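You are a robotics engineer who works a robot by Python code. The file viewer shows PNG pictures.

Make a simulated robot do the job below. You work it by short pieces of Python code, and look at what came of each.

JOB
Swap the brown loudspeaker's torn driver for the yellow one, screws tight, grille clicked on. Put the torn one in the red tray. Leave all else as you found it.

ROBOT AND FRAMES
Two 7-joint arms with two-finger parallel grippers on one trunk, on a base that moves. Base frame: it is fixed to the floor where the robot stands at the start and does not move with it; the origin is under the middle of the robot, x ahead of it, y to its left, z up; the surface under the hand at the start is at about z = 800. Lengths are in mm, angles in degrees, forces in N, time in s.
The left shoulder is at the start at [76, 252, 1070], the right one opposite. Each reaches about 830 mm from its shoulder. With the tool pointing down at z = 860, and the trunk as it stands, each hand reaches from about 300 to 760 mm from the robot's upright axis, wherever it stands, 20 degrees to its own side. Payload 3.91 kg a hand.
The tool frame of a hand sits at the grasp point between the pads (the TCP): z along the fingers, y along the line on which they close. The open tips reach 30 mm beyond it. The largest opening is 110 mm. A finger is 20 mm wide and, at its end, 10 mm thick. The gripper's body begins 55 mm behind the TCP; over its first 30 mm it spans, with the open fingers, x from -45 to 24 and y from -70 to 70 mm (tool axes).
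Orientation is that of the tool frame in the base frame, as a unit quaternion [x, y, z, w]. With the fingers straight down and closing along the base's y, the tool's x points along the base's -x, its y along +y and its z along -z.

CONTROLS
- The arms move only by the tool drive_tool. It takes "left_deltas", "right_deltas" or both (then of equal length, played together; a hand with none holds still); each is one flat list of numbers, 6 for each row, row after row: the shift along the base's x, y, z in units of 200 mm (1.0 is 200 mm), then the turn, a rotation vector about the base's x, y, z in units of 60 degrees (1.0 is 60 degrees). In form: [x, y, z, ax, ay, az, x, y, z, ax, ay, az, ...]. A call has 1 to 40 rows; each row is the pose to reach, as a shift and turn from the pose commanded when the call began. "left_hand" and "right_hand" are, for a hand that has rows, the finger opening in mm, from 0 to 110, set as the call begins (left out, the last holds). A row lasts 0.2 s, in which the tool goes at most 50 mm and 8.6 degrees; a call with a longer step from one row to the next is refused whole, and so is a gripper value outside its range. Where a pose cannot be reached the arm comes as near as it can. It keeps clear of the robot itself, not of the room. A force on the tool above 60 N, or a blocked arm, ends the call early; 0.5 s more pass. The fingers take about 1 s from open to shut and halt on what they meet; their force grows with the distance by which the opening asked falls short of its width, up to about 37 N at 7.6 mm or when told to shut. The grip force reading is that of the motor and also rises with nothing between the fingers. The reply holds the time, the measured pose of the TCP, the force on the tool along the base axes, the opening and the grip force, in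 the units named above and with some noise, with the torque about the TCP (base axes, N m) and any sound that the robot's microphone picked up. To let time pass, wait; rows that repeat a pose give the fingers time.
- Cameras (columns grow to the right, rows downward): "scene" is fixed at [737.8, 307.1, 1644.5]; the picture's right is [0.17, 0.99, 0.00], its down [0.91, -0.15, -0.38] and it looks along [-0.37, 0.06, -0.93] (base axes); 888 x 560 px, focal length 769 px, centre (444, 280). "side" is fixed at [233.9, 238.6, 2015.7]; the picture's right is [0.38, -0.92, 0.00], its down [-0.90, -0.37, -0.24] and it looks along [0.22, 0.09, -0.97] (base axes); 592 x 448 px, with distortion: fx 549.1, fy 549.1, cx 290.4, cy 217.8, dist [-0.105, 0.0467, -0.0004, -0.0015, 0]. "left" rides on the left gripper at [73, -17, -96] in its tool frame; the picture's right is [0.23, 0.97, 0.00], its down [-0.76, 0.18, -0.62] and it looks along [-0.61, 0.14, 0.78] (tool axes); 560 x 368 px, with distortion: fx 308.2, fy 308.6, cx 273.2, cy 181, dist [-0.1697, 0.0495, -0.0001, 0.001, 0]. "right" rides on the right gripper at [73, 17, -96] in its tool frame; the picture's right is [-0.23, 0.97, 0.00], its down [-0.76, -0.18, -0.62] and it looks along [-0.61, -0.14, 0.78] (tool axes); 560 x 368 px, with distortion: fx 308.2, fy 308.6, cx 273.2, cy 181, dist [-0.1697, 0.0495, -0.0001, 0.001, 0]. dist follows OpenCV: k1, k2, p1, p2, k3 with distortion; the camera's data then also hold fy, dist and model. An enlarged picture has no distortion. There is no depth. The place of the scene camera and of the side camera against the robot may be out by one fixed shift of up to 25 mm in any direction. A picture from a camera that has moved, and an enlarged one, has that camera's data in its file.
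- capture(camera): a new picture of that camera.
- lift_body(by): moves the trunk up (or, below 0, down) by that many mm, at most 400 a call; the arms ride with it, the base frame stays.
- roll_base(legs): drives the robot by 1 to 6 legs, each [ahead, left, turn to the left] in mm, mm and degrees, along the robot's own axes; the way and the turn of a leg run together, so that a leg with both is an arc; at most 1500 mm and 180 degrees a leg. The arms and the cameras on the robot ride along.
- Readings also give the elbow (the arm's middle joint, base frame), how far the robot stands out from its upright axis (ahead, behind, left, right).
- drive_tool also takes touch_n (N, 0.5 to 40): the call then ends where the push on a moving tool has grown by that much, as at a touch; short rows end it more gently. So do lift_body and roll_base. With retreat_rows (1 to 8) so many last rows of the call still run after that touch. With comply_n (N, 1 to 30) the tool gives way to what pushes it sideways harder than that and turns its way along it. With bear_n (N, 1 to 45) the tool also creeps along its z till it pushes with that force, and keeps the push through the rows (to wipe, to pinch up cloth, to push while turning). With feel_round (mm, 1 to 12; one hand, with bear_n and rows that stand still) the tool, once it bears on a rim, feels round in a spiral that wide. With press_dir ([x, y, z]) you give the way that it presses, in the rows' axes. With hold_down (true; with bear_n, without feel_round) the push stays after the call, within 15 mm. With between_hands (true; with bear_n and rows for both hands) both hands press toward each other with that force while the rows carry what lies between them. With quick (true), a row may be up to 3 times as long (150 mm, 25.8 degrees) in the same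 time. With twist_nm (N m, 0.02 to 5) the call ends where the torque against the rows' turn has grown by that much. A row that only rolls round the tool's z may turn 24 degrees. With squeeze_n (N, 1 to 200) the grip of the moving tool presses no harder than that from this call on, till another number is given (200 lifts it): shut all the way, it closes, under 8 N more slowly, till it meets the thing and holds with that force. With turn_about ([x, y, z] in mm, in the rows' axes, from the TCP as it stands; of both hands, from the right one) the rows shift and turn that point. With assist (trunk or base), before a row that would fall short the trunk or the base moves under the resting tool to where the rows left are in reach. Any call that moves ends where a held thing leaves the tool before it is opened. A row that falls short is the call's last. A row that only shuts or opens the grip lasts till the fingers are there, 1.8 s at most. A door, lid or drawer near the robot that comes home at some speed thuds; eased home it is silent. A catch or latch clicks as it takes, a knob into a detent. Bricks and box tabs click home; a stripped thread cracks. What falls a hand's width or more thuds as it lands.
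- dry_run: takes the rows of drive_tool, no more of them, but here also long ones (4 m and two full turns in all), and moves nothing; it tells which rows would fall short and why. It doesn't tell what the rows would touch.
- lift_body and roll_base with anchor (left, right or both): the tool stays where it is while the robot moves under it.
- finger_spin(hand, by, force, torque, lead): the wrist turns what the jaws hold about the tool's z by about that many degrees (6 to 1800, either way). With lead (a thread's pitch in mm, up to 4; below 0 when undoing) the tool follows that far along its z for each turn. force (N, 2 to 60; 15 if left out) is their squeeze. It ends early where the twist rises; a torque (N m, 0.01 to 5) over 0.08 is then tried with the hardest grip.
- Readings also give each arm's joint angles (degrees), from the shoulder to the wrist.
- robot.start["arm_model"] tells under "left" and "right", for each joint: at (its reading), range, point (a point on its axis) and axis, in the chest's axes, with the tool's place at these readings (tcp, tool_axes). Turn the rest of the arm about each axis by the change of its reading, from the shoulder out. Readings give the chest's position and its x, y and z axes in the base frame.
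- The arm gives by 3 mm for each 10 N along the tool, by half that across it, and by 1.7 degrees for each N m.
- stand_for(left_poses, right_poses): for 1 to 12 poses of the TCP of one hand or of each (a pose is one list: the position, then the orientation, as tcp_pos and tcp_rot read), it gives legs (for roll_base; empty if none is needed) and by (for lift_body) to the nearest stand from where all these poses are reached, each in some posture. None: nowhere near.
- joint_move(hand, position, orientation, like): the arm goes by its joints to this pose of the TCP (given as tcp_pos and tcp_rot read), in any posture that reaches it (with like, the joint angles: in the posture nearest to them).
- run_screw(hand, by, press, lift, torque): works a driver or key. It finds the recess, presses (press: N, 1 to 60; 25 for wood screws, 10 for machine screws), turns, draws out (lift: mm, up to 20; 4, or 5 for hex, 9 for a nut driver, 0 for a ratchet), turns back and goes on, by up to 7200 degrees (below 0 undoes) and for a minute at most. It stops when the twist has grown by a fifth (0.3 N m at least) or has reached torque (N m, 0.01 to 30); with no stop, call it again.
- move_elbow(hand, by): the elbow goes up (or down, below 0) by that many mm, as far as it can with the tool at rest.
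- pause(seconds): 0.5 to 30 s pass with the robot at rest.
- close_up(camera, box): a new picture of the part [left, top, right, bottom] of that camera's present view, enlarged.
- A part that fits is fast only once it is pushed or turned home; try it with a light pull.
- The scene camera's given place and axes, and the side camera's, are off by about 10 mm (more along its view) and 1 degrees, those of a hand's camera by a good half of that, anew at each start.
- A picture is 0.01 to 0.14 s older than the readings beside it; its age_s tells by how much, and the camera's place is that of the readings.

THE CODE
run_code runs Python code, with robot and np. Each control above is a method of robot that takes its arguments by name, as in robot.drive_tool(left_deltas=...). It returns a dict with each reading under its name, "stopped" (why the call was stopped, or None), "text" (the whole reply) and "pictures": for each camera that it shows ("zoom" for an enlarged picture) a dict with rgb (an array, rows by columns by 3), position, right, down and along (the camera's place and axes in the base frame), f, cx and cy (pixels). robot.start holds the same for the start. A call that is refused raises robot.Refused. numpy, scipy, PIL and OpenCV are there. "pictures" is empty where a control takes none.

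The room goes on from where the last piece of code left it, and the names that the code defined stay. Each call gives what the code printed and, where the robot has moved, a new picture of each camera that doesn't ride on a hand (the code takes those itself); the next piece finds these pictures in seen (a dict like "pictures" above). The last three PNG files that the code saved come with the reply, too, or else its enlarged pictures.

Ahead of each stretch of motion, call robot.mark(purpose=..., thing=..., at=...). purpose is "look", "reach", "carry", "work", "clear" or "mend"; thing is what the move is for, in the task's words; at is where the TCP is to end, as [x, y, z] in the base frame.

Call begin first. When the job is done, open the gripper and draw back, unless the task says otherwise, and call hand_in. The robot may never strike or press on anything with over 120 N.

Request:
begin()

```text
The code runs in /workdir/runs/start0.
time_s: 0.0
left_tcp_pos: [333.3, 495.0, 1049.0]
left_tcp_rot: [0.0, 1.0, 0.0, 0.0]
left_ft_force: [0.0, 0.9, -0.2]
left_ft_torque: [0.01, 0.01, -0.01]
left_opening: 110.1
left_grip_force: 0.1
left_joint angles: [62.9, 113.8, -16.0, 115.4, 115.7, -96.0, 17.1]
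left_elbow: [34.8, 558.3, 1190.2]
right_tcp_pos: [498.3, 31.3, 1047.7]
right_tcp_rot: [0.0, 1.0, 0.0, 0.001]
right_ft_force: [0.7, -0.6, -0.6]
right_ft_torque: [0.05, -0.02, 0.01]
right_opening: 109.9
right_grip_force: 0.0
right_joint angles: [129.6, 2.9, -70.4, 78.1, -86.1, 111.1, -102.8]
right_elbow: [404.7, -242.1, 1125.8]
trunk travel left (down, up): [-333.0, 181.0]
robot x, y, heading: [-1.2, 0.9, 0.2]
stands out: [542.0, 310.0, 633.0, 318.0]
chest position: [59.6, -0.4, 1079.7]
chest axes: [[0.8501, 0.0, -0.5267], [0.0, 1.0, 0.0], [0.5267, 0.0, 0.8501]]
at 0 s; pictures: scene, side
```

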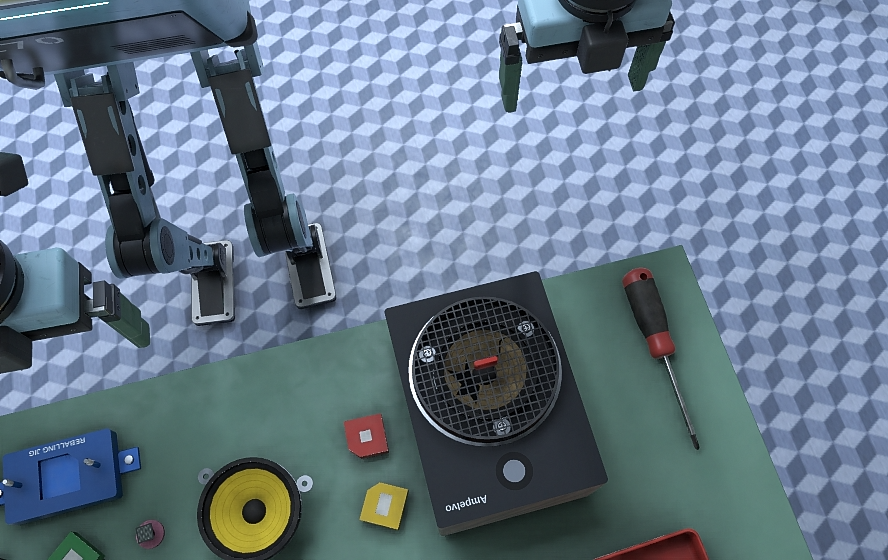

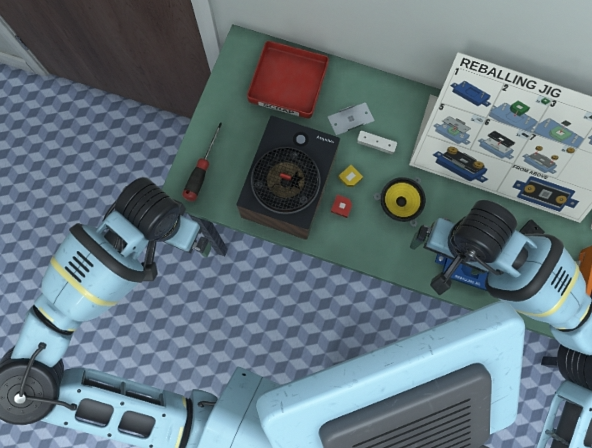

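```python
print(robot.start.keys())
print(robot.start['arm_model'])
for k,v in robot.start['pictures'].items():
    print(k,{a:b for a,b in v.items() if a!='rgb'})
from PIL import Image
def sv(r,name,key='zoom'):
    Image.fromarray(r['pictures'][key]['rgb']).save(name)
z1=robot.close_up(camera='scene',box=[385,270,615,540]); sv(z1,'a.png')
print({a:b for a,b in z1['pictures']['zoom'].items() if a!='rgb'}, z1['pictures']['zoom']['rgb'].shape)
z2=robot.close_up(camera='scene',box=[170,400,430,560]); sv(z2,'b.png')
z3=robot.close_up(camera='side',box=[170,20,450,250]); sv(z3,'c.png')
```

```text
dict_keys(['stopped', 'text', 'time_s', 'left_tcp_pos', 'left_tcp_rot', 'left_ft_force', 'left_ft_torque', 'left_opening', 'left_grip_force', 'left_joint angles', 'left_elbow', 'right_tcp_pos', 'right_tcp_rot', 'right_ft_force', 'right_ft_torque', 'right_opening', 'right_grip_force', 'right_joint angles', 'right_elbow', 'trunk travel left (down, up)', 'robot x, y, heading', 'stands out', 'chest position', 'chest axes', 'pictures', 'arm_model'])
{'left': {'at': [62.87, 113.76, -16.04, 115.38, 115.72, -96.02, 17.06], 'range': [[-66.0, 170.0], [-23.0, 147.0], [-147.0, 147.0], [2.0, 144.0], [-164.0, 164.0], [-115.0, 115.0], [-172.0, 172.0]], 'point': [[20.0, 182.0, 0.0], [20.0, 252.0, 0.0], [-15.8, 343.4, 18.3], [-79.4, 559.9, 83.3], [-6.6, 557.5, 155.8], [150.7, 496.6, 279.0], [179.7, 496.6, 232.3]], 'axis': [[0.0, -1.0, 0.0], [0.456, 0.0, 0.89], [0.3586, -0.9153, -0.1837], [0.6569, 0.3872, -0.647], [-0.7529, 0.2917, -0.5899], [-0.2493, -0.956, -0.1546], [-0.5267, -0.0001, 0.85]], 'slides': [False, False, False, False, False, False, False], 'tcp': [250.8, 496.6, 117.5], 'tool_axes': [[-0.85, 0.0, -0.5267], [-0.0001, 1.0, 0.0], [0.5267, 0.0001, -0.85]]}, 'right': {'at': [129.64, 2.93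, -70.42, 78.1, -86.13, 111.06, -102.77], 'range': [[-66.0, 170.0], [-23.0, 147.0], [-147.0, 147.0], [2.0, 144.0], [-164.0, 164.0], [-115.0, 115.0], [-172.0, 172.0]], 'point': [[20.0, -182.0, 0.0], [20.0, -252.0, 0.0], [96.8, -257.1, 63.6], [270.6, -240.8, 220.7], [292.9, -158.6, 278.3], [289.9, 31.5, 364.8], [318.9, 31.5, 318.1]], 'axis': [[0.0, -1.0, 0.0], [0.638, 0.0, -0.7701], [0.7691, -0.0512, 0.6371], [-0.6143, -0.3347, 0.7146], [-0.0144, 0.9102, 0.414], [-0.8286, 0.2209, -0.5144], [0.5274, 0.0, -0.8496]], 'slides': [False, False, False, False, False, False, False], 'tcp': [390.1, 31.5, 203.4], 'tool_axes': [[-0.8496, -0.0001, -0.5274], [-0.0001, 1.0, -0.0001], [0.5274, 0.0, -0.8496]]}}
scene {'position': array([ 737.8,  307.1, 1644.5]), 'right': array([0.1653, 0.9862, 0.    ]), 'down': array([ 0.9129, -0.153 , -0.3785]), 'along': array([-0.3733,  0.0626, -0.9256]), 'f': 769.3, 'cx': 444.0, 'cy': 280.0, 'age_s': 0.04}
right {'position': array([ 424.2,   47.9, 1142.6]), 'right': array([0.227 , 0.9739, 0.0018]), 'down': array([ 0.7609, -0.1785,  0.6239]), 'along': array([ 0.6079, -0.1402, -0.7815]), 'f': 308.2, 'cx': 273.2, 'cy': 181.0, 'fy': 308.6, 'dist': array([-1.697e-01,  4.950e-02, -1.000e-04,  1.000e-03,  0.000e+00]), 'model': 'radial', 'age_s': 0.031}
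left {'position': array([ 259.4,  481. , 1141.7]), 'right': array([-0.2275,  0.9737,  0.    ]), 'down': array([0.761 , 0.1778, 0.6241]), 'along': array([ 0.6076,  0.142 , -0.7814]), 'f': 308.2, 'cx': 273.2, 'cy': 181.0, 'fy': 308.6, 'dist': array([-1.697e-01,  4.950e-02, -1.000e-04,  1.000e-03,  0.000e+00]), 'model': 'radial', 'age_s': 0.033}
side {'position': array([ 233.9,  238.6, 2015.7]), 'right': array([ 0.3845, -0.9231,  0.    ]), 'down': array([-0.8972, -0.3736, -0.2355]), 'along': array([ 0.2174,  0.0905, -0.9719]), 'f': 549.1, 'cx': 290.4, 'cy': 217.8, 'fy': 549.1, 'dist': array([-0.105 ,  0.0467, -0.0004, -0.0015,  0.    ]), 'model': 'radial', 'age_s': 0.021}
{'position': array([ 737.8,  307.1, 1644.5]), 'right': array([0.1653, 0.9862, 0.    ]), 'down': array([ 0.9129, -0.153 , -0.3785]), 'along': array([-0.3733,  0.0626, -0.9256]), 'f': 1595.6, 'cx': 327.9, 'cy': 20.7, 'age_s': 0.04} (560, 888, 3)
at 0 s; pictures: a.png, b.png, c.png
```

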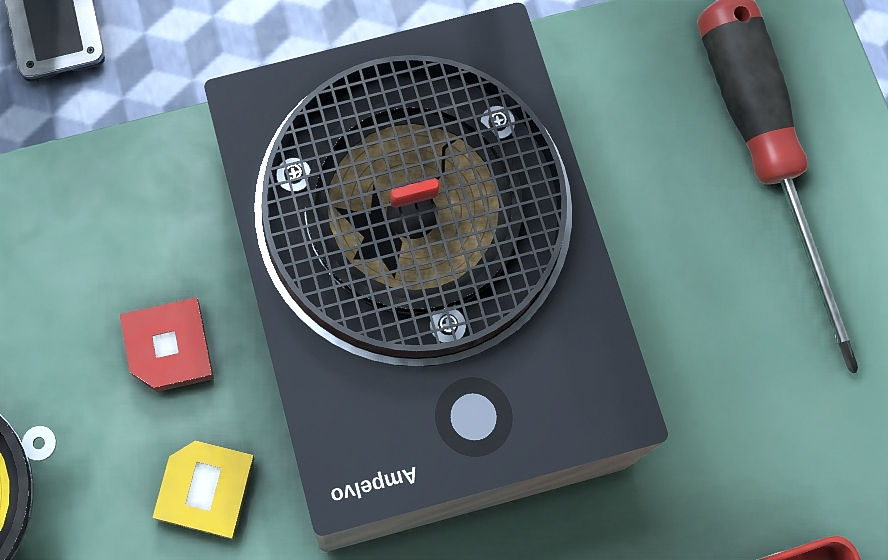

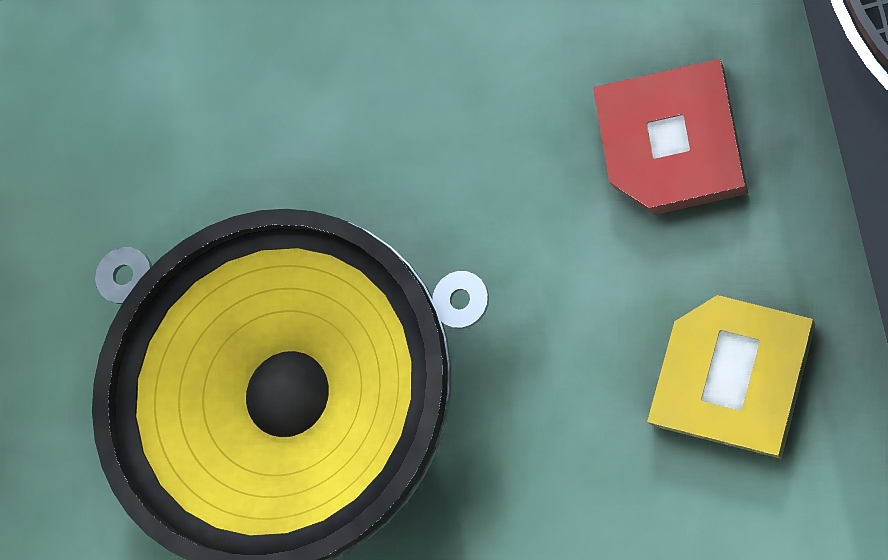

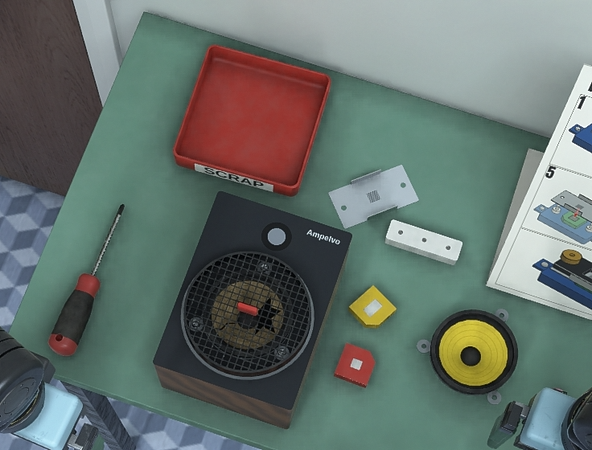

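```python
z1=robot.close_up(camera='scene',box=[410,295,565,450]); sv(z1,'a.png')
r=robot.capture(camera='left'); sv(r,'b.png','left')
r=robot.capture(camera='right'); sv(r,'c.png','right')
```

```text
at 0 s; pictures: a.png, b.png, c.png
```

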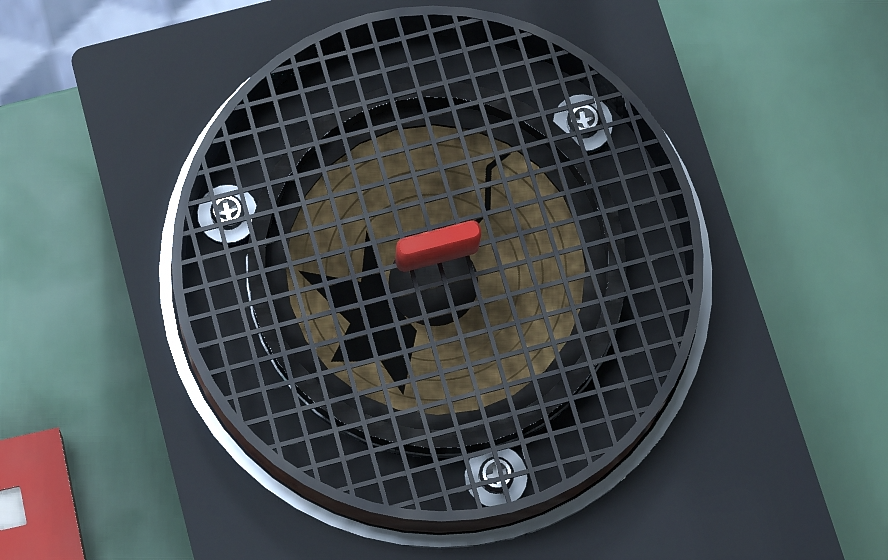

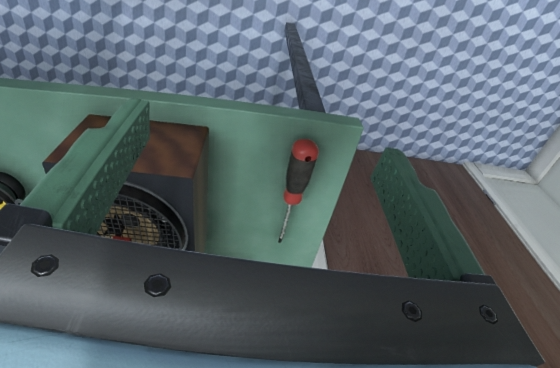

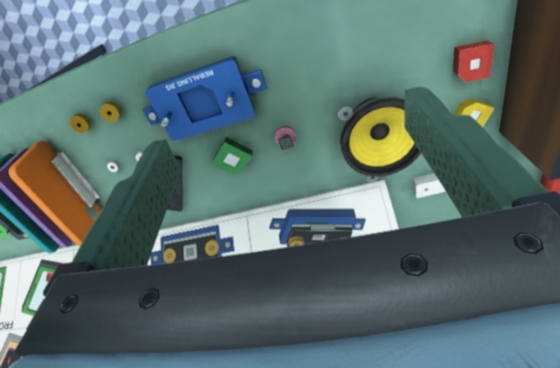

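```python
import cv2
from scipy.spatial.transform import Rotation as R
def K(p): return np.array([[p['f'],0,p['cx']],[0,p.get('fy',p['f']),p['cy']],[0,0,1.]])
def Rc(p):
    M=np.array([p['right'],p['down'],p['along']],float)
    U,S,Vt=np.linalg.svd(M); return U@Vt
def ray(p,u,v):
    d=np.array(p['dist'],float) if 'dist' in p else np.zeros(5)
    n=cv2.undistortPointsIter(np.array([[[u,v]]],float),K(p),d,None,None,(3,100,1e-9))[0,0]
    r=Rc(p).T@np.array([n[0],n[1],1.]); return np.array(p['position'],float),r/np.linalg.norm(r)
def onz(p,u,v,z):
    o,d=ray(p,u,v); return o+d*(z-o[2])/d[2]
def proj(p,X):
    X=np.atleast_2d(X).astype(float); c=(X-p['position'])@Rc(p).T
    d=np.array(p['dist'],float) if 'dist' in p else np.zeros(5)
    uv,_=cv2.projectPoints(c,np.zeros(3),np.zeros(3),K(p),d); return uv[:,0]
def tri(obs):
    A=np.zeros((3,3));b=np.zeros(3);rs=[]
    for p,u,v in obs:
        o,d=ray(p,u,v);M=np.eye(3)-np.outer(d,d);A+=M;b+=M@o;rs.append((M,o))
    X=np.linalg.solve(A,b); return X,[round(float(np.linalg.norm(M@(X-o))),1) for M,o in rs]
np.set_printoptions(precision=2,suppress=True,linewidth=150)
def zoom(cam,box,name=None):
    p=robot.close_up(camera=cam,box=[float(b) for b in box])['pictures']['zoom']
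    if name: Image.fromarray(p['rgb']).save(name)
    return p
P0=robot.start['pictures']
zs1=zoom('side',[320,90,440,180],'a.png')
zs2=zoom('side',[235,130,345,225],'b.png')
zr1=zoom('right',[320,80,470,210],'c.png')
```

```text
at 0 s; pictures: a.png, b.png, c.png
```

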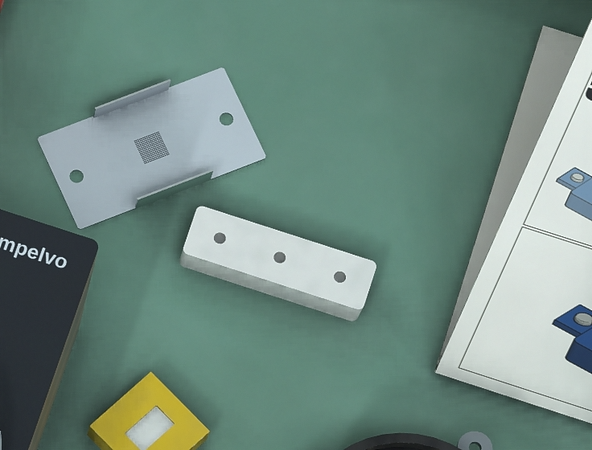

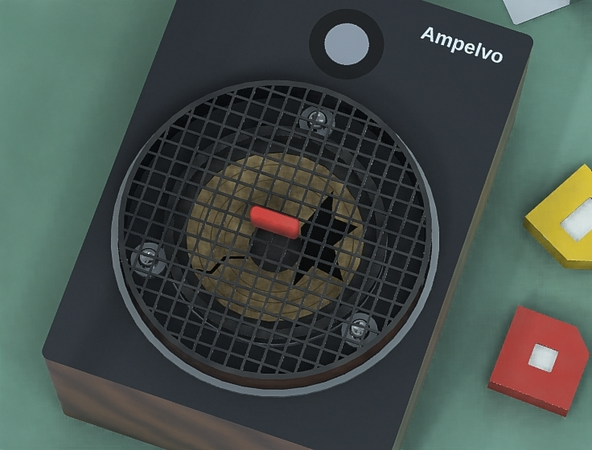

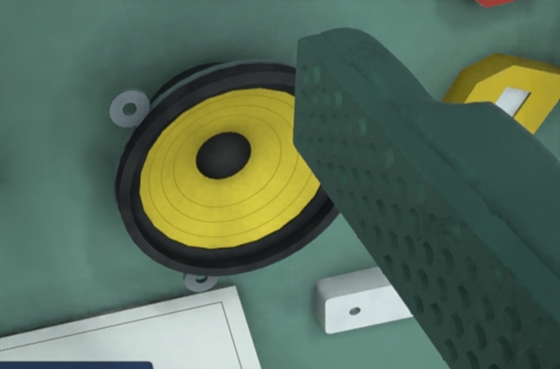

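```python
zc_sp=z1['pictures']['zoom']; zc_y=z2['pictures']['zoom']; zs_all=z3['pictures']['zoom']
print('tab',tri([(zc_sp,438,240),(zs2,275,218)]))
print('screwA(front, -y)',tri([(zc_sp,229,209),(zs2,358,327)]))
print('screwB(+y)',tri([(zc_sp,584,117),(zs2,148,257)]))
print('screwC(far)',tri([(zc_sp,497,471),(zs2,317,119)]))
print('corner -x,-y',tri([(zc_sp,71,48),(P0['side'],309,227)]))
print('red chip',tri([(zc_y,669,136),(zs2,543,357),(P0['right'],475,64)]))
print('yellow chip',tri([(zc_y,731,369),(zs_all,373,308)]))
print('ear1',tri([(zc_y,123,274),(zs_all,494,398),(zr1,129,108)]))
print('ear2',tri([(zc_y,460,299),(zs_all,424,346)]))
print('ear3',tri([(zs1,474,445),(zr1,200,277)]))
print('hole',tri([(zs1,339.5,277),(zr1,355,311)]))
print('sd tip',tri([(P0['scene'],697,448),(zs_all,122,204),(P0['left'],280,243)]))
print('sd end',tri([(P0['scene'],636,268),(zs_all,61,355),(P0['left'],305,141)]))
print('table corner',tri([(P0['scene'],682,245),(P0['left'],362,125)]))
zl1=zoom('left',[230,120,380,255],'a.png')
zc_sd=zoom('scene',[590,255,750,455],'b.png')
zs_sd=zoom('side',[160,110,260,210],'c.png')
```

```text
tab (array([547.35, 378.9 , 957.62]), [0.6, 0.6])
screwA(front, -y) (array([522.87, 329.  , 933.22]), [1.5, 1.5])
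screwB(+y) (array([515.26, 425.47, 939.25]), [0.5, 0.5])
screwC(far) (array([603.68, 383.75, 934.08]), [0.5, 0.5])
corner -x,-y (array([472.17, 294.74, 937.5 ]), [2.4, 2.4])
red chip (array([570.17, 251.03, 814.23]), [2.4, 4.9, 3.0])
yellow chip (array([642.78, 260.08, 825.52]), [0.5, 0.5])
ear1 (array([587.42,  90.  , 842.82]), [3.6, 3.5, 2.7])
ear2 (array([613.08, 187.66, 854.51]), [1.1, 1.1])
ear3 (array([691.56, 118.15, 829.45]), [1.1, 1.1])
hole (array([754.66, 204.65, 807.2 ]), [1.9, 1.9])
sd tip (array([644.23, 589.48, 816.57]), [8.6, 7.7, 10.0])
sd end (array([438.16, 569.92, 838.86]), [9.5, 8.1, 12.9])
table corner (array([407.3 , 637.65, 813.77]), [11.2, 11.2])
at 0 s; pictures: a.png, b.png, c.png
```

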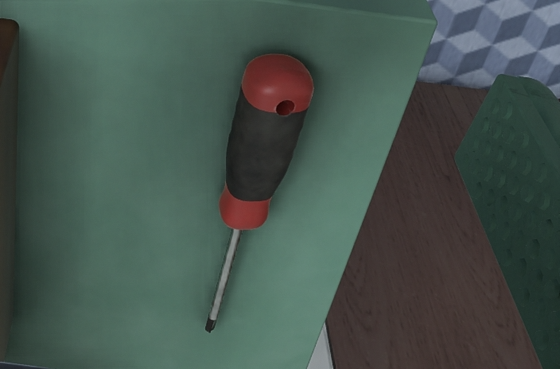

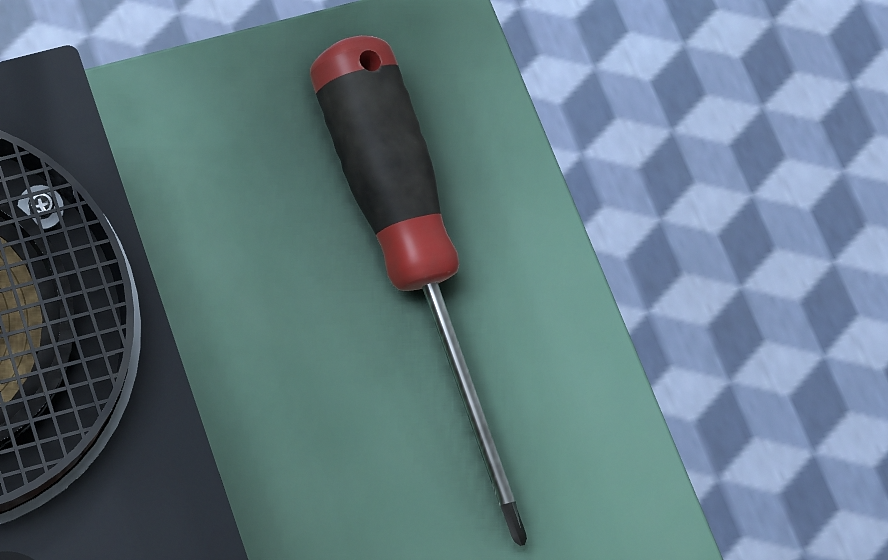

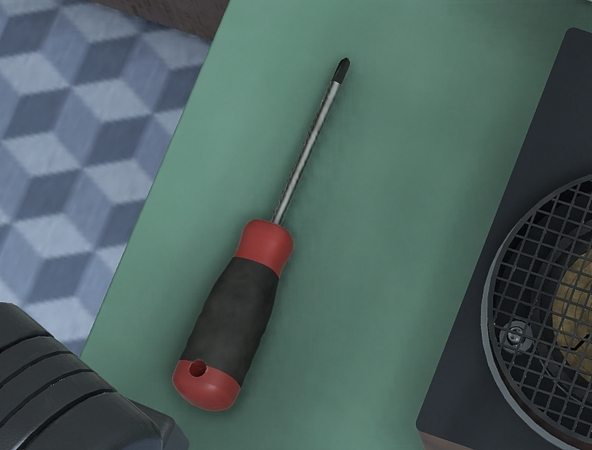

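```python
import time
def ortho(p,x0,x1,y0,y1,z,s):
    # rows: x descending, cols: y descending
    xs=np.arange(x1,x0,-s); ys=np.arange(y1,y0,-s)
    X,Y=np.meshgrid(xs,ys,indexing='ij')
    pts=np.c_[X.ravel(),Y.ravel(),np.full(X.size,z)]
    c=(pts-p['position'])@Rc(p).T
    x=c[:,0]/c[:,2];y=c[:,1]/c[:,2];r2=x*x+y*y
    bad=(c[:,2]<=0)|(r2>2.5)
    if 'dist' in p:
        k1,k2,p1,p2,k3=p['dist'];g=1+k1*r2+k2*r2*r2
        x,y=x*g+2*p1*x*y+p2*(r2+2*x*x),y*g+p1*(r2+2*y*y)+2*p2*x*y
    u=x*p['f']+p['cx'];v=y*p.get('fy',p['f'])+p['cy'];u[bad]=-10
    return cv2.remap(p['rgb'],u.reshape(X.shape).astype('f4'),v.reshape(X.shape).astype('f4'),cv2.INTER_LINEAR)
ims=[ortho(P0[k],-600,800,-700,1100,0,3) for k in ['scene','side','left','right']]
Image.fromarray(np.vstack([np.hstack(ims[:2]),np.hstack(ims[2:])])).save('a.png')
```

```text
at 0 s; pictures: a.png
```

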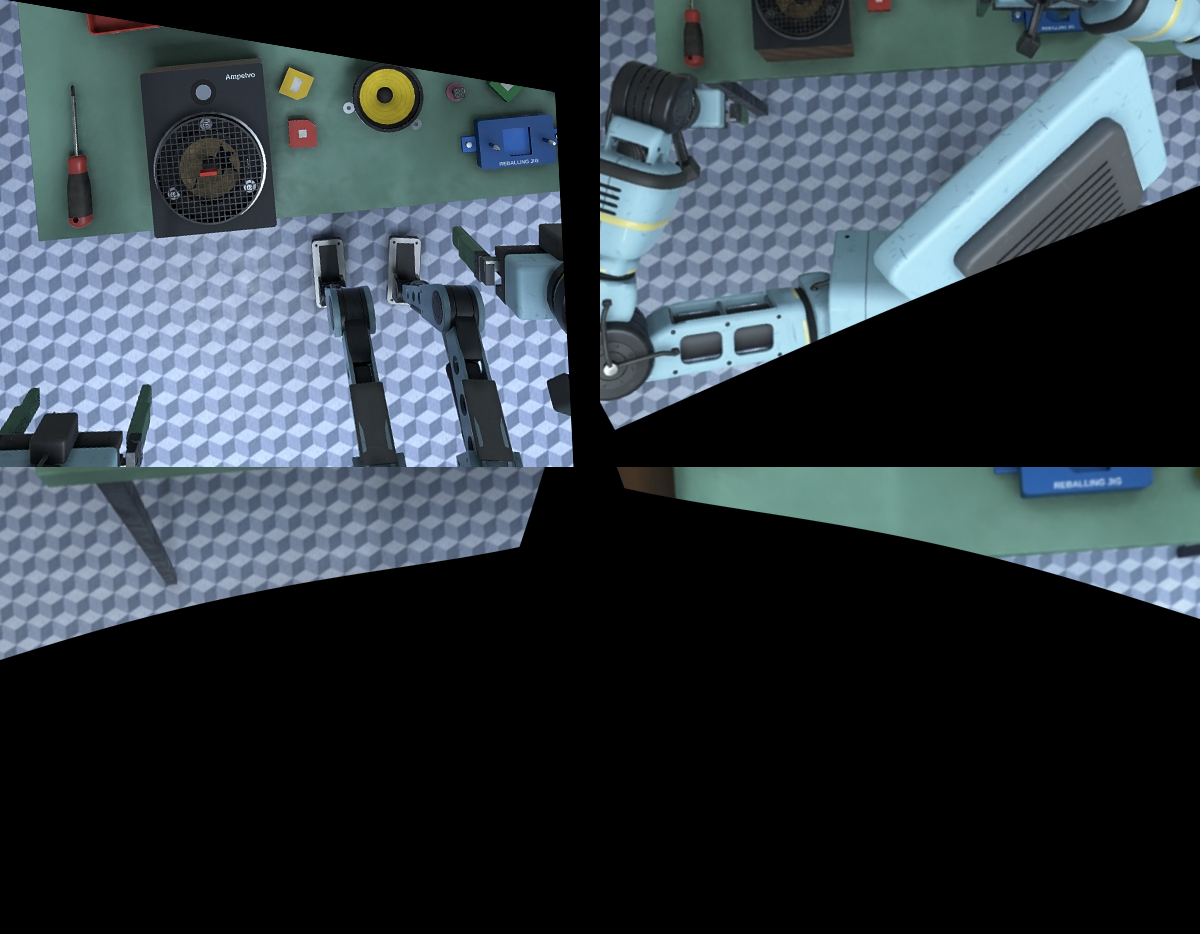

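```python
from scipy import ndimage as ndi, optimize as opt
polys={'scene':[[(270,5),(490,5),(490,125),(680,125),(690,5),(883,5),(883,555),(825,555),(692,235),(550,268),(540,262),(378,300),(345,310),(335,215),(305,185)],[(5,95),(55,95),(95,270),(40,235),(35,145),(5,145)],[(165,65),(190,65),(240,230),(175,225),(150,170)],[(5,378),(160,355),(160,285),(185,285),(190,330),(290,320),(290,332),(5,402)]],
'side':[[(3,72),(180,125),(160,175),(120,175),(95,215),(60,225),(3,335)],[(165,250),(230,262),(235,240),(420,297),(255,385),(235,365),(210,385),(65,360),(80,325),(160,280)]],
'left':[[(3,3),(275,3),(290,100),(3,72)],[(305,3),(556,3),(556,60),(462,155),(368,145),(368,115),(330,108)]],
'right':[[(3,3),(215,3),(105,38),(3,88)]]}
def floormask(p,pl):
    m=np.zeros(p['rgb'].shape[:2],np.uint8)
    for q in pl: cv2.fillPoly(m,[np.array(q,np.int32)],255)
    return m
B=(-600,1000,-1100,1500);S=3.
def fl(p,m):
    g=ortho(p,*B,0,S).astype(float).mean(2); q=dict(p); q['rgb']=m
    M=(ortho(q,*B,0,S)>250).astype(float)
    g=np.log(g+5); mean=ndi.gaussian_filter(g*M,20)/(ndi.gaussian_filter(M,20)+1e-6)
    return (g-mean)*M,M
xs=np.arange(B[1],B[0],-S); ys=np.arange(B[3],B[2],-S); GX,GY=np.meshgrid(xs,ys,indexing='ij')
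g,M=fl(P0['scene'],floormask(P0['scene'],polys['scene']))
F=np.abs(np.fft.fft2(g,(4096,4096))); fr=-np.fft.fftfreq(4096,S)
mx=(F==ndi.maximum_filter(F,41,mode='wrap'))&(F>F.max()*.15)
for i,j in zip(*np.nonzero(mx)):
    if fr[i]>0: print(round(fr[i],5),round(fr[j],5),round(F[i,j]),1/np.hypot(fr[i],fr[j]),np.degrees(np.arctan2(fr[j],fr[i])))
```

```text
0.0376 -0.00895 1353 25.874118541241966 -13.392497753751098
0.03532 0.01628 2193 25.714316743512057 24.741644063140335
0.02922 0.00285 1812 34.06689407544352 5.568341839267209
0.02694 0.02816 1959 25.662617887978698 46.269270454477265
0.01457 0.00146 8068 68.30356899506283 5.742283277804126
0.01229 0.02677 1925 33.94501041741657 65.34645939805448
0.00618 0.01652 1413 56.68936431833638 69.4748920233673
0.00618 0.01335 8307 67.98190690906769 65.13630342824813
0.00391 0.03857 1423 25.792141743824704 84.21760767763595
at 0 s; pictures: none, as the robot has not moved
```

```python
k1=np.array([0.01457,0.00146]);k2=np.array([0.00618,0.01335])
from skimage.restoration import unwrap_phase
```

```text
Traceback (most recent call last):
  File "code7", line 3, in <module>
    from skimage.restoration import unwrap_phase
ModuleNotFoundError: No module named 'skimage'
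at 0 s; pictures: none, as the robot has not moved
```

```python
zf1=zoom('scene',[490,10,680,130],'a.png')
zf2=zoom('scene',[40,260,190,360],'b.png')
zf3=zoom('side',[165,195,265,270],'c.png')
```

```text
at 0 s; pictures: a.png, b.png, c.png
```

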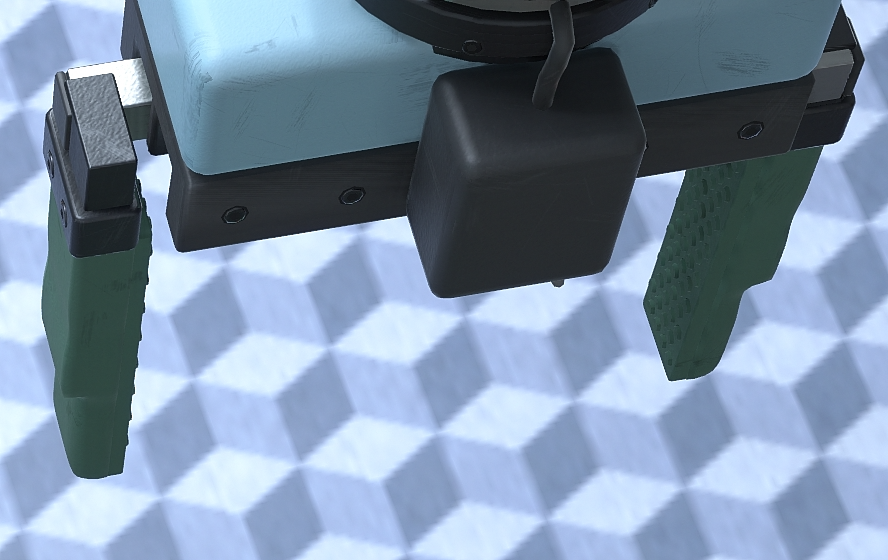

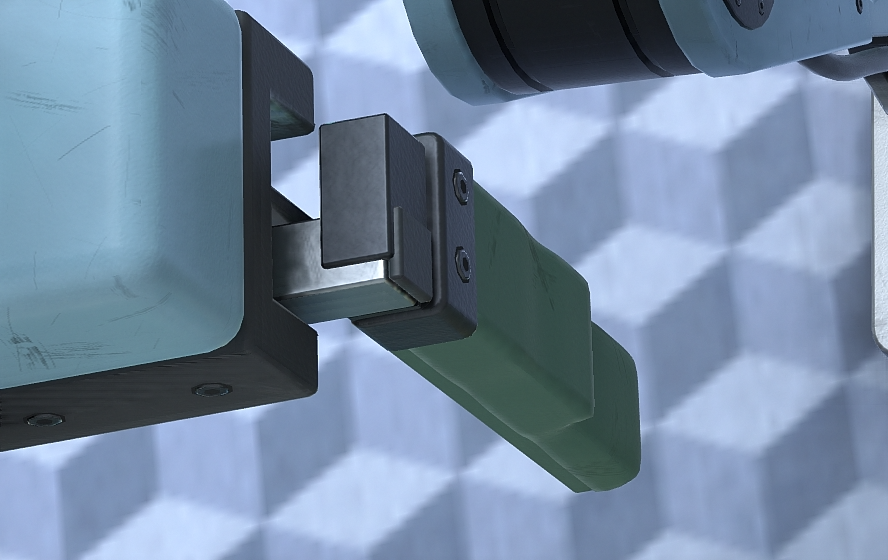

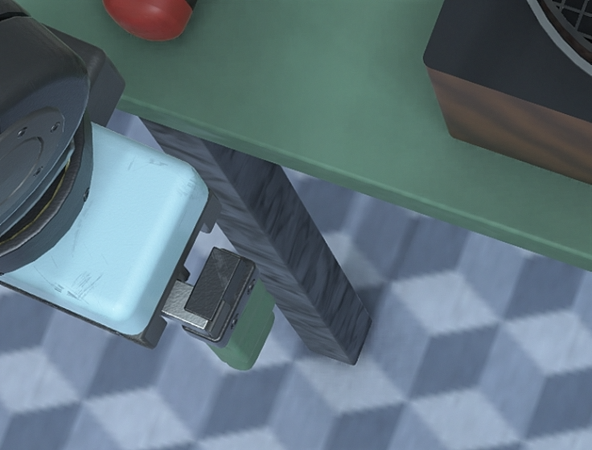

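```python
for i in range(4):
    r=robot.capture(camera='left'); print(r.get('left_tcp_pos'),r.get('left_tcp_rot'),r['pictures']['left']['position'],r['pictures']['left']['along'])
print(r['text'])
for i in range(4):
    r=robot.capture(camera='right'); print(r.get('right_tcp_pos'),r['pictures']['right']['position'],r['pictures']['right']['along'])
print([m for m in dir(robot) if not m.startswith('_')])
```

```text
None None [ 259.4  481.  1141.7] [ 0.61  0.14 -0.78]
None None [ 259.4  481.  1141.7] [ 0.61  0.14 -0.78]
None None [ 259.4  481.  1141.7] [ 0.61  0.14 -0.78]
None None [ 259.4  481.  1141.7] [ 0.61  0.14 -0.78]
taken
None [ 424.2   47.9 1142.6] [ 0.61 -0.14 -0.78]
None [ 424.2   47.9 1142.6] [ 0.61 -0.14 -0.78]
None [ 424.2   47.9 1142.6] [ 0.61 -0.14 -0.78]
None [ 424.2   47.9 1142.6] [ 0.61 -0.14 -0.78]
['Refused', 'start']
at 0 s; pictures: none, as the robot has not moved
```

```python
def floorpts(p,pl,k1,k2,ph0=None,step=12):
    g,M=fl(p,floormask(p,pl)); sg=13
    w=ndi.gaussian_filter(M,sg); out=[]
    k3=k1-k2
    idx=[(i,j) for i in range(0,M.shape[0],step) for j in range(0,M.shape[1],step) if w[i,j]>0.8]
    ph=[];XY=[]
    for i,j in idx:
        sl=(slice(max(i-36,0),i+37),slice(max(j-36,0),j+37))
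        X=GX[sl];Y=GY[sl];W=M[sl]*np.exp(-((X-GX[i,j])**2+(Y-GY[i,j])**2)/(2*(sg*S)**2))
        cols=[np.ones_like(X),X-GX[i,j],Y-GY[i,j]]
        for k in (k1,k2,k3):
            a=2*np.pi*(k[0]*X+k[1]*Y); cols+=[np.cos(a),np.sin(a)]
        A=np.stack([c.ravel() for c in cols],1);sw=np.sqrt(W.ravel())
        c=np.linalg.lstsq(A*sw[:,None],g[sl].ravel()*sw,rcond=None)[0]
        ph.append([np.arctan2(-c[4+2*n],c[3+2*n])/2/np.pi for n in range(3)])
        XY.append([(W*X).sum()/W.sum(),(W*Y).sum()/W.sum()])
    ph=np.array(ph);XY=np.array(XY)
    m=np.angle(np.exp(2j*np.pi*ph).mean(0))/2/np.pi
    if ph0 is not None: m=ph0+(m-ph0+.5)%1-.5
    ph=m+(ph-m+.5)%1-.5
    return XY,ph,m
FL={}
ph0=None
for k in ['scene','side','left','right']:
    XY,ph,m=floorpts(P0[k],polys[k],k1,k2,ph0)
    if ph0 is None: ph0=m
    FL[k]=(XY,ph); print(k,len(XY),m,ph.min(0),ph.max(0),'closure',(ph[:,0]-ph[:,1]-ph[:,2]).mean(),(ph[:,0]-ph[:,1]-ph[:,2]).std())
a=zoom('left',[100,80,193,141]);b=zoom('left',[340,135,433,196]);c=zoom('right',[115,130,208,191]);d=zoom('right',[375,78,468,139])
FZ=[a,b,c,d]
Image.fromarray(np.vstack([np.hstack([a['rgb'],b['rgb']]),np.hstack([c['rgb'],d['rgb']])])).save('a.png')
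```

```text
scene 660 [-0.14  0.3   0.06] [-0.23  0.12 -0.29] [-0.08  0.35  0.3 ] closure -0.49527037740965213 0.060154612717478274
side 399 [-0.57  0.26  0.1 ] [-1.06  0.05 -0.26] [-0.08  0.48  0.6 ] closure -0.9825521142106701 0.49632777987373006
left 479 [-0.24 -0.19  0.17] [-0.58 -0.39 -0.33] [0.1  0.1  0.66] closure -0.1805123859561845 0.4747376604601918
right 42 [-0.57  0.27 -0.35] [-0.67  0.23 -0.51] [-0.46  0.34 -0.24] closure -0.49237954844880755 0.015031963979652556
at 0 s; pictures: a.png
```

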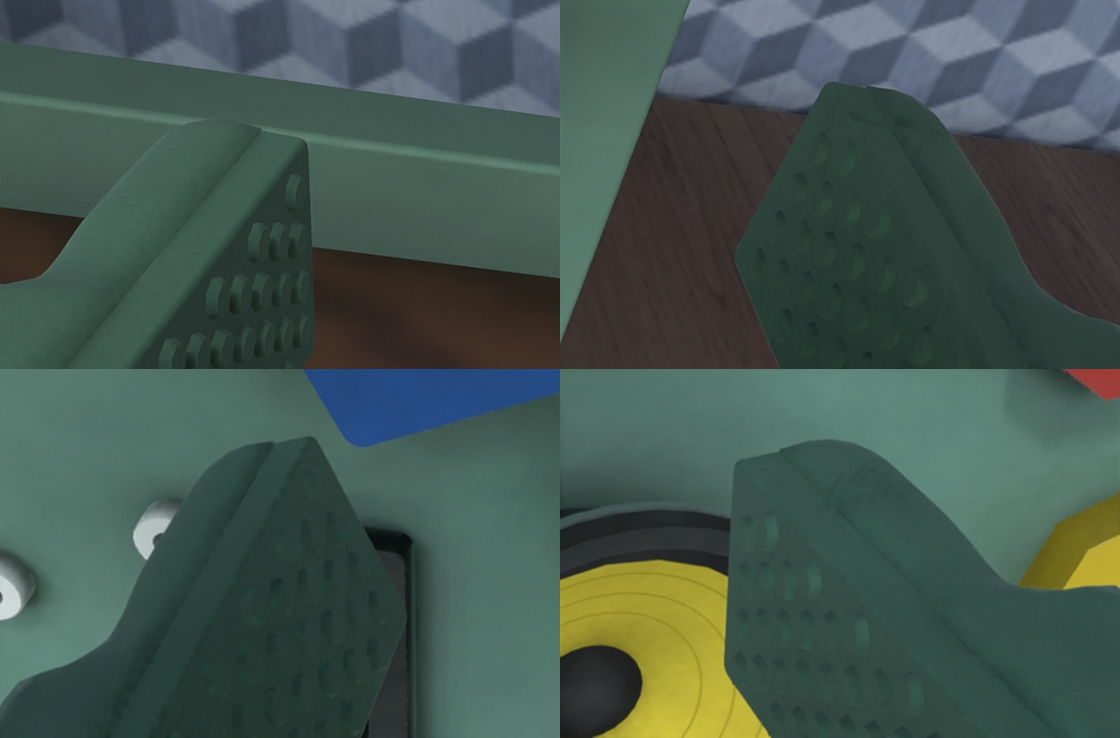

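```python
CAMS=['scene','side','left','right']
CAL={k:np.zeros(6) for k in CAMS}
def tag(cam,*ps):
    for p in ps: p['cam']=cam
for k in CAMS: tag(k,P0[k])
tag('scene',zc_sp,zc_y,zc_sd,zf1,zf2); tag('side',zs_all,zs1,zs2,zs_sd,zf3); tag('left',zl1,FZ[0],FZ[1]); tag('right',zr1,FZ[2],FZ[3])
def cor(p,cal=None):
    c=(cal or CAL)[p['cam']]; M=Rc(p); q=dict(p)
    q['position']=np.array(p['position'])+M.T@c[:3]
    M2=R.from_rotvec(np.radians(c[3:])).as_matrix()@M
    q['right'],q['down'],q['along']=M2; return q
def zoom(cam,box,name=None):
    p=robot.close_up(camera=cam,box=[float(b) for b in box])['pictures']['zoom']; p['cam']=cam
    if name: Image.fromarray(p['rgb']).save(name)
    return p
def cap(cam,name=None):
    p=robot.capture(camera=cam)['pictures'][cam]; p['cam']=cam
    if name: Image.fromarray(p['rgb']).save(name)
    return p
S0=robot.start
def T(r,h,v): return np.array(r[h+'_tcp_pos'])+R.from_quat(r[h+'_tcp_rot']).apply(v)
KN=[(zf1,670,381,T(S0,'left',[-10,55,30])),(zf1,643,301,T(S0,'left',[10,55,30])),(zf1,123,474,T(S0,'left',[-10,-55,30])),(zf2,576,493,T(S0,'right',[-10,55,30])),
(FZ[0],308,139,T(S0,'left',[10,-55,30])),(FZ[0],316,350,T(S0,'left',[-10,-55,30])),(FZ[1],825-560,81,T(S0,'left',[10,55,30])),(FZ[1],733-560,257,T(S0,'left',[-10,55,30])),
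(FZ[2],314,434-369,T(S0,'right',[10,-55,30])),(FZ[2],408,617-369,T(S0,'right',[-10,-55,30])),(FZ[3],735-560,460-369,T(S0,'right',[10,55,30])),(FZ[3],724-560,667-369,T(S0,'right',[-10,55,30]))]
for p,u,v,X in KN:
    o,d=ray(p,u,v); print(p['cam'],proj(p,X)[0]-[u,v],(X-o)-d*((X-o)@d))
FT={'tab':[(zc_sp,438,238),(zs2,275,217)],'sA':[(zc_sp,229,209),(zs2,358,327)],'sB':[(zc_sp,584,117),(zs2,148,257)],'sC':[(zc_sp,497,471),(zs2,317,119)],
'red':[(zc_y,669,136),(zs2,543,357),(P0['right'],475,64)],'ear1':[(zc_y,123,274),(zs_all,494,398),(zr1,129,108)],'ear2':[(zc_y,460,299),(zs_all,424,346)],'hole3':[(zs1,339.5,277),(zr1,355,311)],
'sdtip':[(zc_sd,522,545),(zs_sd,347,58),(zl1,209,332)],'sdhole':[(zc_sd,370.5,61),(zs_sd,197.5,368),(zl1,285,107)],'tweet':[(z1['pictures']['zoom'],0,0)][:0]+[(P0['scene'],514.2,471),(zs2,347,44)]}
FLO=[]
LAT=np.r_[k1*1000,k2*1000,ph0[:2]]
def BA(use_floor=True):
    global LAT,PT
    names=list(FT); X0=[tri([(cor(p),u,v) for p,u,v in FT[n]])[0] for n in names]
    x0=np.r_[np.concatenate([CAL[k] for k in CAMS]),LAT,np.ravel(X0)]
    def res(x,split=False):
        cal={k:x[6*i:6*i+6] for i,k in enumerate(CAMS)};L=x[24:30];Xs=x[30:].reshape(-1,3);o={}
        cc={}
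        def C(p):
            if id(p) not in cc: cc[id(p)]=cor(p,cal)
            return cc[id(p)]
        for k in CAMS: o['pr'+k]=cal[k]/(np.array([15,15,20,1,1,1]) if k in CAMS[:2] else np.array([5,5,7,.6,.6,.6]))
        o['lat']=(L-LAT)/10
        for i,kn in enumerate(KN):
            p,u,v,X=kn[:4];q=C(p);mm=((X-q['position'])@q['along'])/q['f']
            o['kn%d'%i]=(proj(q,X)[0]-[u,v])*mm/(kn[4] if len(kn)>4 else 0.5)
        for n,X in zip(names,Xs):
            e=[]
            for p,u,v in FT[n]:
                q=C(p);mm=((X-q['position'])@q['along'])/q['f'];e+=list((proj(q,X)[0]-[u,v])*mm/np.hypot(0.25,.7*mm))
            o[n]=np.array(e)
        if use_floor:
            for i,(p,n,ab) in enumerate(FLO):
                q=C(p);d=n@Rc(q);XY=(q['position']-d*(q['position'][2]/d[:,2:3]))[:,:2]
                e=np.c_[XY@L[:2]/1000+L[4],XY@L[2:4]/1000+L[5]]-ab
                o['fl%d'%i]=e.ravel()*68/(1.5 if not split else 1)
        return o if split else np.concatenate(list(o.values()))
    s=opt.least_squares(res,x0,loss='soft_l1',f_scale=2,x_scale='jac')
    for i,k in enumerate(CAMS): CAL[k]=s.x[6*i:6*i+6].copy()
    LAT=s.x[24:30].copy();PT=dict(zip(names,s.x[30:].reshape(-1,3)))
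    sd=np.sqrt(np.diag(np.linalg.pinv(s.jac.T@s.jac)))
    for i,k in enumerate(CAMS): print(k,CAL[k],sd[6*i:6*i+6])
    print({k:round(float(np.sqrt((v**2).mean())),2) for k,v in res(s.x,True).items()})
    return sd
BA(False); print(PT)
for k in CAMS:
    XY,ph,m=floorpts(cor(P0[k]),polys[k],k1,k2); print(k,m,ph.min(0),ph.max(0))
```

```text
scene [-39.87 101.67] [ 14.25  -9.14 -13.28]
scene [-37.13 101.9 ] [ 14.27  -8.63 -13.55]
scene [-15.18  83.64] [12.98 -4.96 -9.7 ]
scene [20.84 25.83] [ 3.81  2.25 -2.23]
left [-6.91 -5.39] [-0.34 -0.52 -0.  ]
left [-8.12 -1.34] [-0.08 -0.63  0.15]
left [-14.37   7.78] [ 0.97 -0.84  0.02]
left [-20.75  12.99] [ 1.63 -1.38  0.3 ]
right [-34.76  48.8 ] [ 2.33 -3.46  2.97]
right [-30.64  44.33] [ 2.15 -3.22  3.1 ]
right [-84.56  57.56] [ 3.7  -6.39 -0.5 ]
right [-76.23  56.81] [ 4.17 -6.56  0.31]
scene [ 3.2   8.94 23.99  0.15  0.64 -1.13] [4.22 5.43 1.08 0.45 0.34 0.11]
side [ 6.97  9.17  7.81 -0.04 -0.12  0.95] [6.33 8.46 3.16 0.42 0.31 0.17]
left [-1.59  0.34  0.8  -0.05 -0.11 -0.64] [0.94 0.98 0.66 0.38 0.3  0.23]
right [-5.17  3.14  4.77  0.25 -0.2   0.06] [0.98 1.08 0.64 0.42 0.33 0.22]
{'prscene': 0.77, 'prside': 0.53, 'prleft': 0.47, 'prright': 0.61, 'lat': 0.0, 'kn0': 0.56, 'kn1': 0.39, 'kn2': 1.56, 'kn3': 0.43, 'kn4': 0.44, 'kn5': 0.25, 'kn6': 0.45, 'kn7': 0.78, 'kn8': 0.49, 'kn9': 0.45, 'kn10': 0.53, 'kn11': 0.84, 'tab': 0.08, 'sA': 0.31, 'sB': 0.04, 'sC': 0.21, 'red': 0.4, 'ear1': 0.36, 'ear2': 0.21, 'hole3': 0.1, 'sdtip': 0.08, 'sdhole': 0.1, 'tweet': 0.11}
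{'tab': array([548.59, 371.52, 935.52]), 'sA': array([524.  , 321.01, 911.62]), 'sB': array([516.35, 418.62, 911.62]), 'sC': array([605.07, 376.01, 912.16]), 'red': array([571.62, 242.93, 814.47]), 'ear1': array([588.32,  84.32, 845.03]), 'ear2': array([613.29, 179.73, 845.56]), 'hole3': array([749.  , 196.41, 816.29]), 'sdtip': array([647.1 , 580.73, 806.  ]), 'sdhole': array([457.94, 570.6 , 831.54]), 'tweet': array([646.28, 378.83, 904.13])}
scene [-0.45 -0.49  0.45] [-0.8  -0.81 -0.04] [-0.12 -0.16  0.94]
side [-0.37 -0.4  -0.49] [-0.63 -0.58 -0.98] [-0.02 -0.15 -0.02]
left [-0.35 -0.3   0.25] [-0.85 -0.47 -0.25] [ 0.14 -0.08  0.74]
right [ 0.26  0.24 -0.49] [ 0.17  0.19 -0.66] [ 0.35  0.32 -0.39]
at 0 s; pictures: none, as the robot has not moved
```

```python
def unwrap(XY,ph):
    n=len(XY);ph=ph.copy();done=np.zeros(n,bool);i0=np.argmin(np.linalg.norm(XY-XY.mean(0),axis=1));done[i0]=True
    D=np.linalg.norm(XY-XY[i0],axis=1);par=np.full(n,i0)
    for _ in range(n-1):
        j=np.argmin(np.where(done,1e9,D));ph[j]=ph[par[j]]+(ph[j]-ph[par[j]]+.5)%1-.5;done[j]=True
        d=np.linalg.norm(XY-XY[j],axis=1);par[d<D]=j;D=np.minimum(D,d)
    return ph
def floorobs(p,pl):
    q=cor(p);a,b=LAT[:2]/1000,LAT[2:4]/1000
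    XY,ph,m=floorpts(q,pl,a,b,step=18);ph=unwrap(XY,ph[:,:2]);ph-=np.round(ph.mean(0)-LAT[4:])
    print(p['cam'],len(XY),(ph-LAT[4:]).mean(0),ph.std(0))
    ab=np.c_[XY@a,XY@b]+ph
    c=(np.c_[XY,np.zeros(len(XY))]-q['position'])@Rc(q).T
    return (p,c/c[:,2:],ab),XY
o,XY=floorobs(P0['scene'],polys['scene'])
c=np.linalg.lstsq(np.c_[XY,np.ones(len(XY))],o[2],rcond=None)[0]
LAT=np.r_[c[:2,0]*1000,c[:2,1]*1000,c[2]];print(LAT)
for it in range(2):
    FLO=[floorobs(P0[k],polys[k])[0] for k in CAMS]
    sd=BA()
print(LAT,np.hypot(*LAT[:2]),np.hypot(*LAT[2:4]));print(PT);print(sd[30:].reshape(-1,3))
```

```text
scene 286 [-0.32  0.22] [0.15 0.14]
[14.94  1.12  6.5  13.51 -0.13  0.42]
scene 286 [0. 0.] [0.01 0.01]
side 177 [-0.09 -0.07] [0.02 0.02]
left 214 [-0.06 -0.02] [0.02 0.02]
right 17 [-0.06 -0.18] [0.01 0.01]
scene [ 1.08  6.03 23.68  0.4   0.46 -1.13] [0.62 0.53 0.72 0.03 0.03 0.07]
side [ 6.82  8.12  5.02 -0.01 -0.13  0.91] [0.83 0.96 1.02 0.04 0.04 0.07]
left [-2.16  0.01  0.04  0.08 -0.29 -0.59] [0.29 0.3  0.55 0.03 0.05 0.06]
right [-4.7   2.77  4.56  0.41 -0.07  0.26] [0.33 0.39 0.6  0.09 0.07 0.07]
{'prscene': 0.73, 'prside': 0.49, 'prleft': 0.48, 'prright': 0.62, 'lat': 0.0, 'kn0': 0.67, 'kn1': 0.77, 'kn2': 1.61, 'kn3': 0.58, 'kn4': 0.68, 'kn5': 0.61, 'kn6': 0.15, 'kn7': 1.07, 'kn8': 0.7, 'kn9': 0.43, 'kn10': 0.28, 'kn11': 1.13, 'tab': 0.21, 'sA': 0.3, 'sB': 0.11, 'sC': 0.14, 'red': 0.61, 'ear1': 0.17, 'ear2': 0.39, 'hole3': 0.19, 'sdtip': 0.75, 'sdhole': 0.23, 'tweet': 0.08, 'fl0': 0.29, 'fl1': 0.23, 'fl2': 0.19, 'fl3': 0.22}
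scene 284 [0. 0.] [0. 0.]
side 177 [ 0. -0.] [0. 0.]
left 213 [-0.  0.] [0. 0.]
right 18 [ 0. -0.] [0. 0.]
scene [ 1.09  6.   23.68  0.4   0.46 -1.13] [0.62 0.53 0.71 0.03 0.03 0.07]
side [ 6.79  8.17  5.04 -0.01 -0.13  0.91] [0.83 0.96 1.02 0.04 0.04 0.07]
left [-2.16 -0.    0.07  0.09 -0.29 -0.59] [0.29 0.3  0.54 0.03 0.05 0.06]
right [-4.71  2.77  4.56  0.41 -0.07  0.26] [0.33 0.4  0.6  0.09 0.07 0.07]
{'prscene': 0.73, 'prside': 0.49, 'prleft': 0.48, 'prright': 0.62, 'lat': 0.0, 'kn0': 0.68, 'kn1': 0.77, 'kn2': 1.61, 'kn3': 0.59, 'kn4': 0.66, 'kn5': 0.6, 'kn6': 0.14, 'kn7': 1.06, 'kn8': 0.72, 'kn9': 0.44, 'kn10': 0.28, 'kn11': 1.13, 'tab': 0.21, 'sA': 0.3, 'sB': 0.11, 'sC': 0.14, 'red': 0.6, 'ear1': 0.17, 'ear2': 0.39, 'hole3': 0.2, 'sdtip': 0.74, 'sdhole': 0.23, 'tweet': 0.08, 'fl0': 0.29, 'fl1': 0.23, 'fl2': 0.19, 'fl3': 0.26}
[14.98  1.12  6.51 13.53 -0.24  0.32] 15.021122803782122 15.013136360584936
{'tab': array([549.01, 371.63, 935.93]), 'sA': array([524.43, 321.14, 911.6 ]), 'sB': array([516.82, 418.91, 911.6 ]), 'sC': array([605.58, 376.12, 912.56]), 'red': array([572.24, 242.96, 813.08]), 'ear1': array([588.81,  84.06, 844.28]), 'ear2': array([613.83, 179.69, 845.03]), 'hole3': array([749.9 , 196.17, 815.53]), 'sdtip': array([648.17, 581.65, 805.8 ]), 'sdhole': array([458.61, 571.55, 830.78]), 'tweet': array([646.84, 378.93, 904.58])}
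[[0.44 0.44 1.18]
 [0.45 0.41 1.19]
 [0.45 0.44 1.18]
 [0.44 0.48 1.26]
 [0.49 0.44 1.09]
 [0.55 0.4  0.88]
 [0.59 0.58 2.04]
 [1.03 0.66 1.35]
 [0.54 0.55 0.77]
 [0.44 0.4  0.71]
 [0.64 0.6  1.78]]
at 0 s; pictures: none, as the robot has not moved
```

```python
def grid(im,x0,x1,y0,y1,s,st):
    im=np.ascontiguousarray(im);o=im.copy()
    for x in np.arange(np.ceil(x0/st)*st,x1,st):
        r=int(round((x1-x)/s));cv2.line(o,(0,r),(im.shape[1],r),(255,255,0),1)
    for y in np.arange(np.ceil(y0/st)*st,y1,st):
        c=int(round((y1-y)/s));cv2.line(o,(c,0),(c,im.shape[0]),(255,255,0),1)
    im=cv2.addWeighted(im,.75,o,.25,0)
    for x in np.arange(np.ceil(x0/st)*st,x1,st): cv2.putText(im,'%g'%x,(2,int((x1-x)/s)-2),0,.4,(255,255,0),1)
    for y in np.arange(np.ceil(y0/st)*st,y1,st): cv2.putText(im,'%g'%y,(int((y1-y)/s)+2,12),0,.4,(255,255,0),1)
    return im
def omap(p,x0,x1,y0,y1,z,s,st,name=None):
    im=grid(ortho(cor(p),x0,x1,y0,y1,z,s),x0,x1,y0,y1,s,st)
    if name: Image.fromarray(im).save(name)
    return im
omap(P0['side'],380,1020,-350,700,800,.9,50,'a.png')
omap(P0['scene'],380,760,-200,680,800,.75,50,'b.png')
omap(z1['pictures']['zoom'],455,650,270,480,904,.25,10,'c.png');
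```

```text
at 0 s; pictures: a.png, b.png, c.png
```

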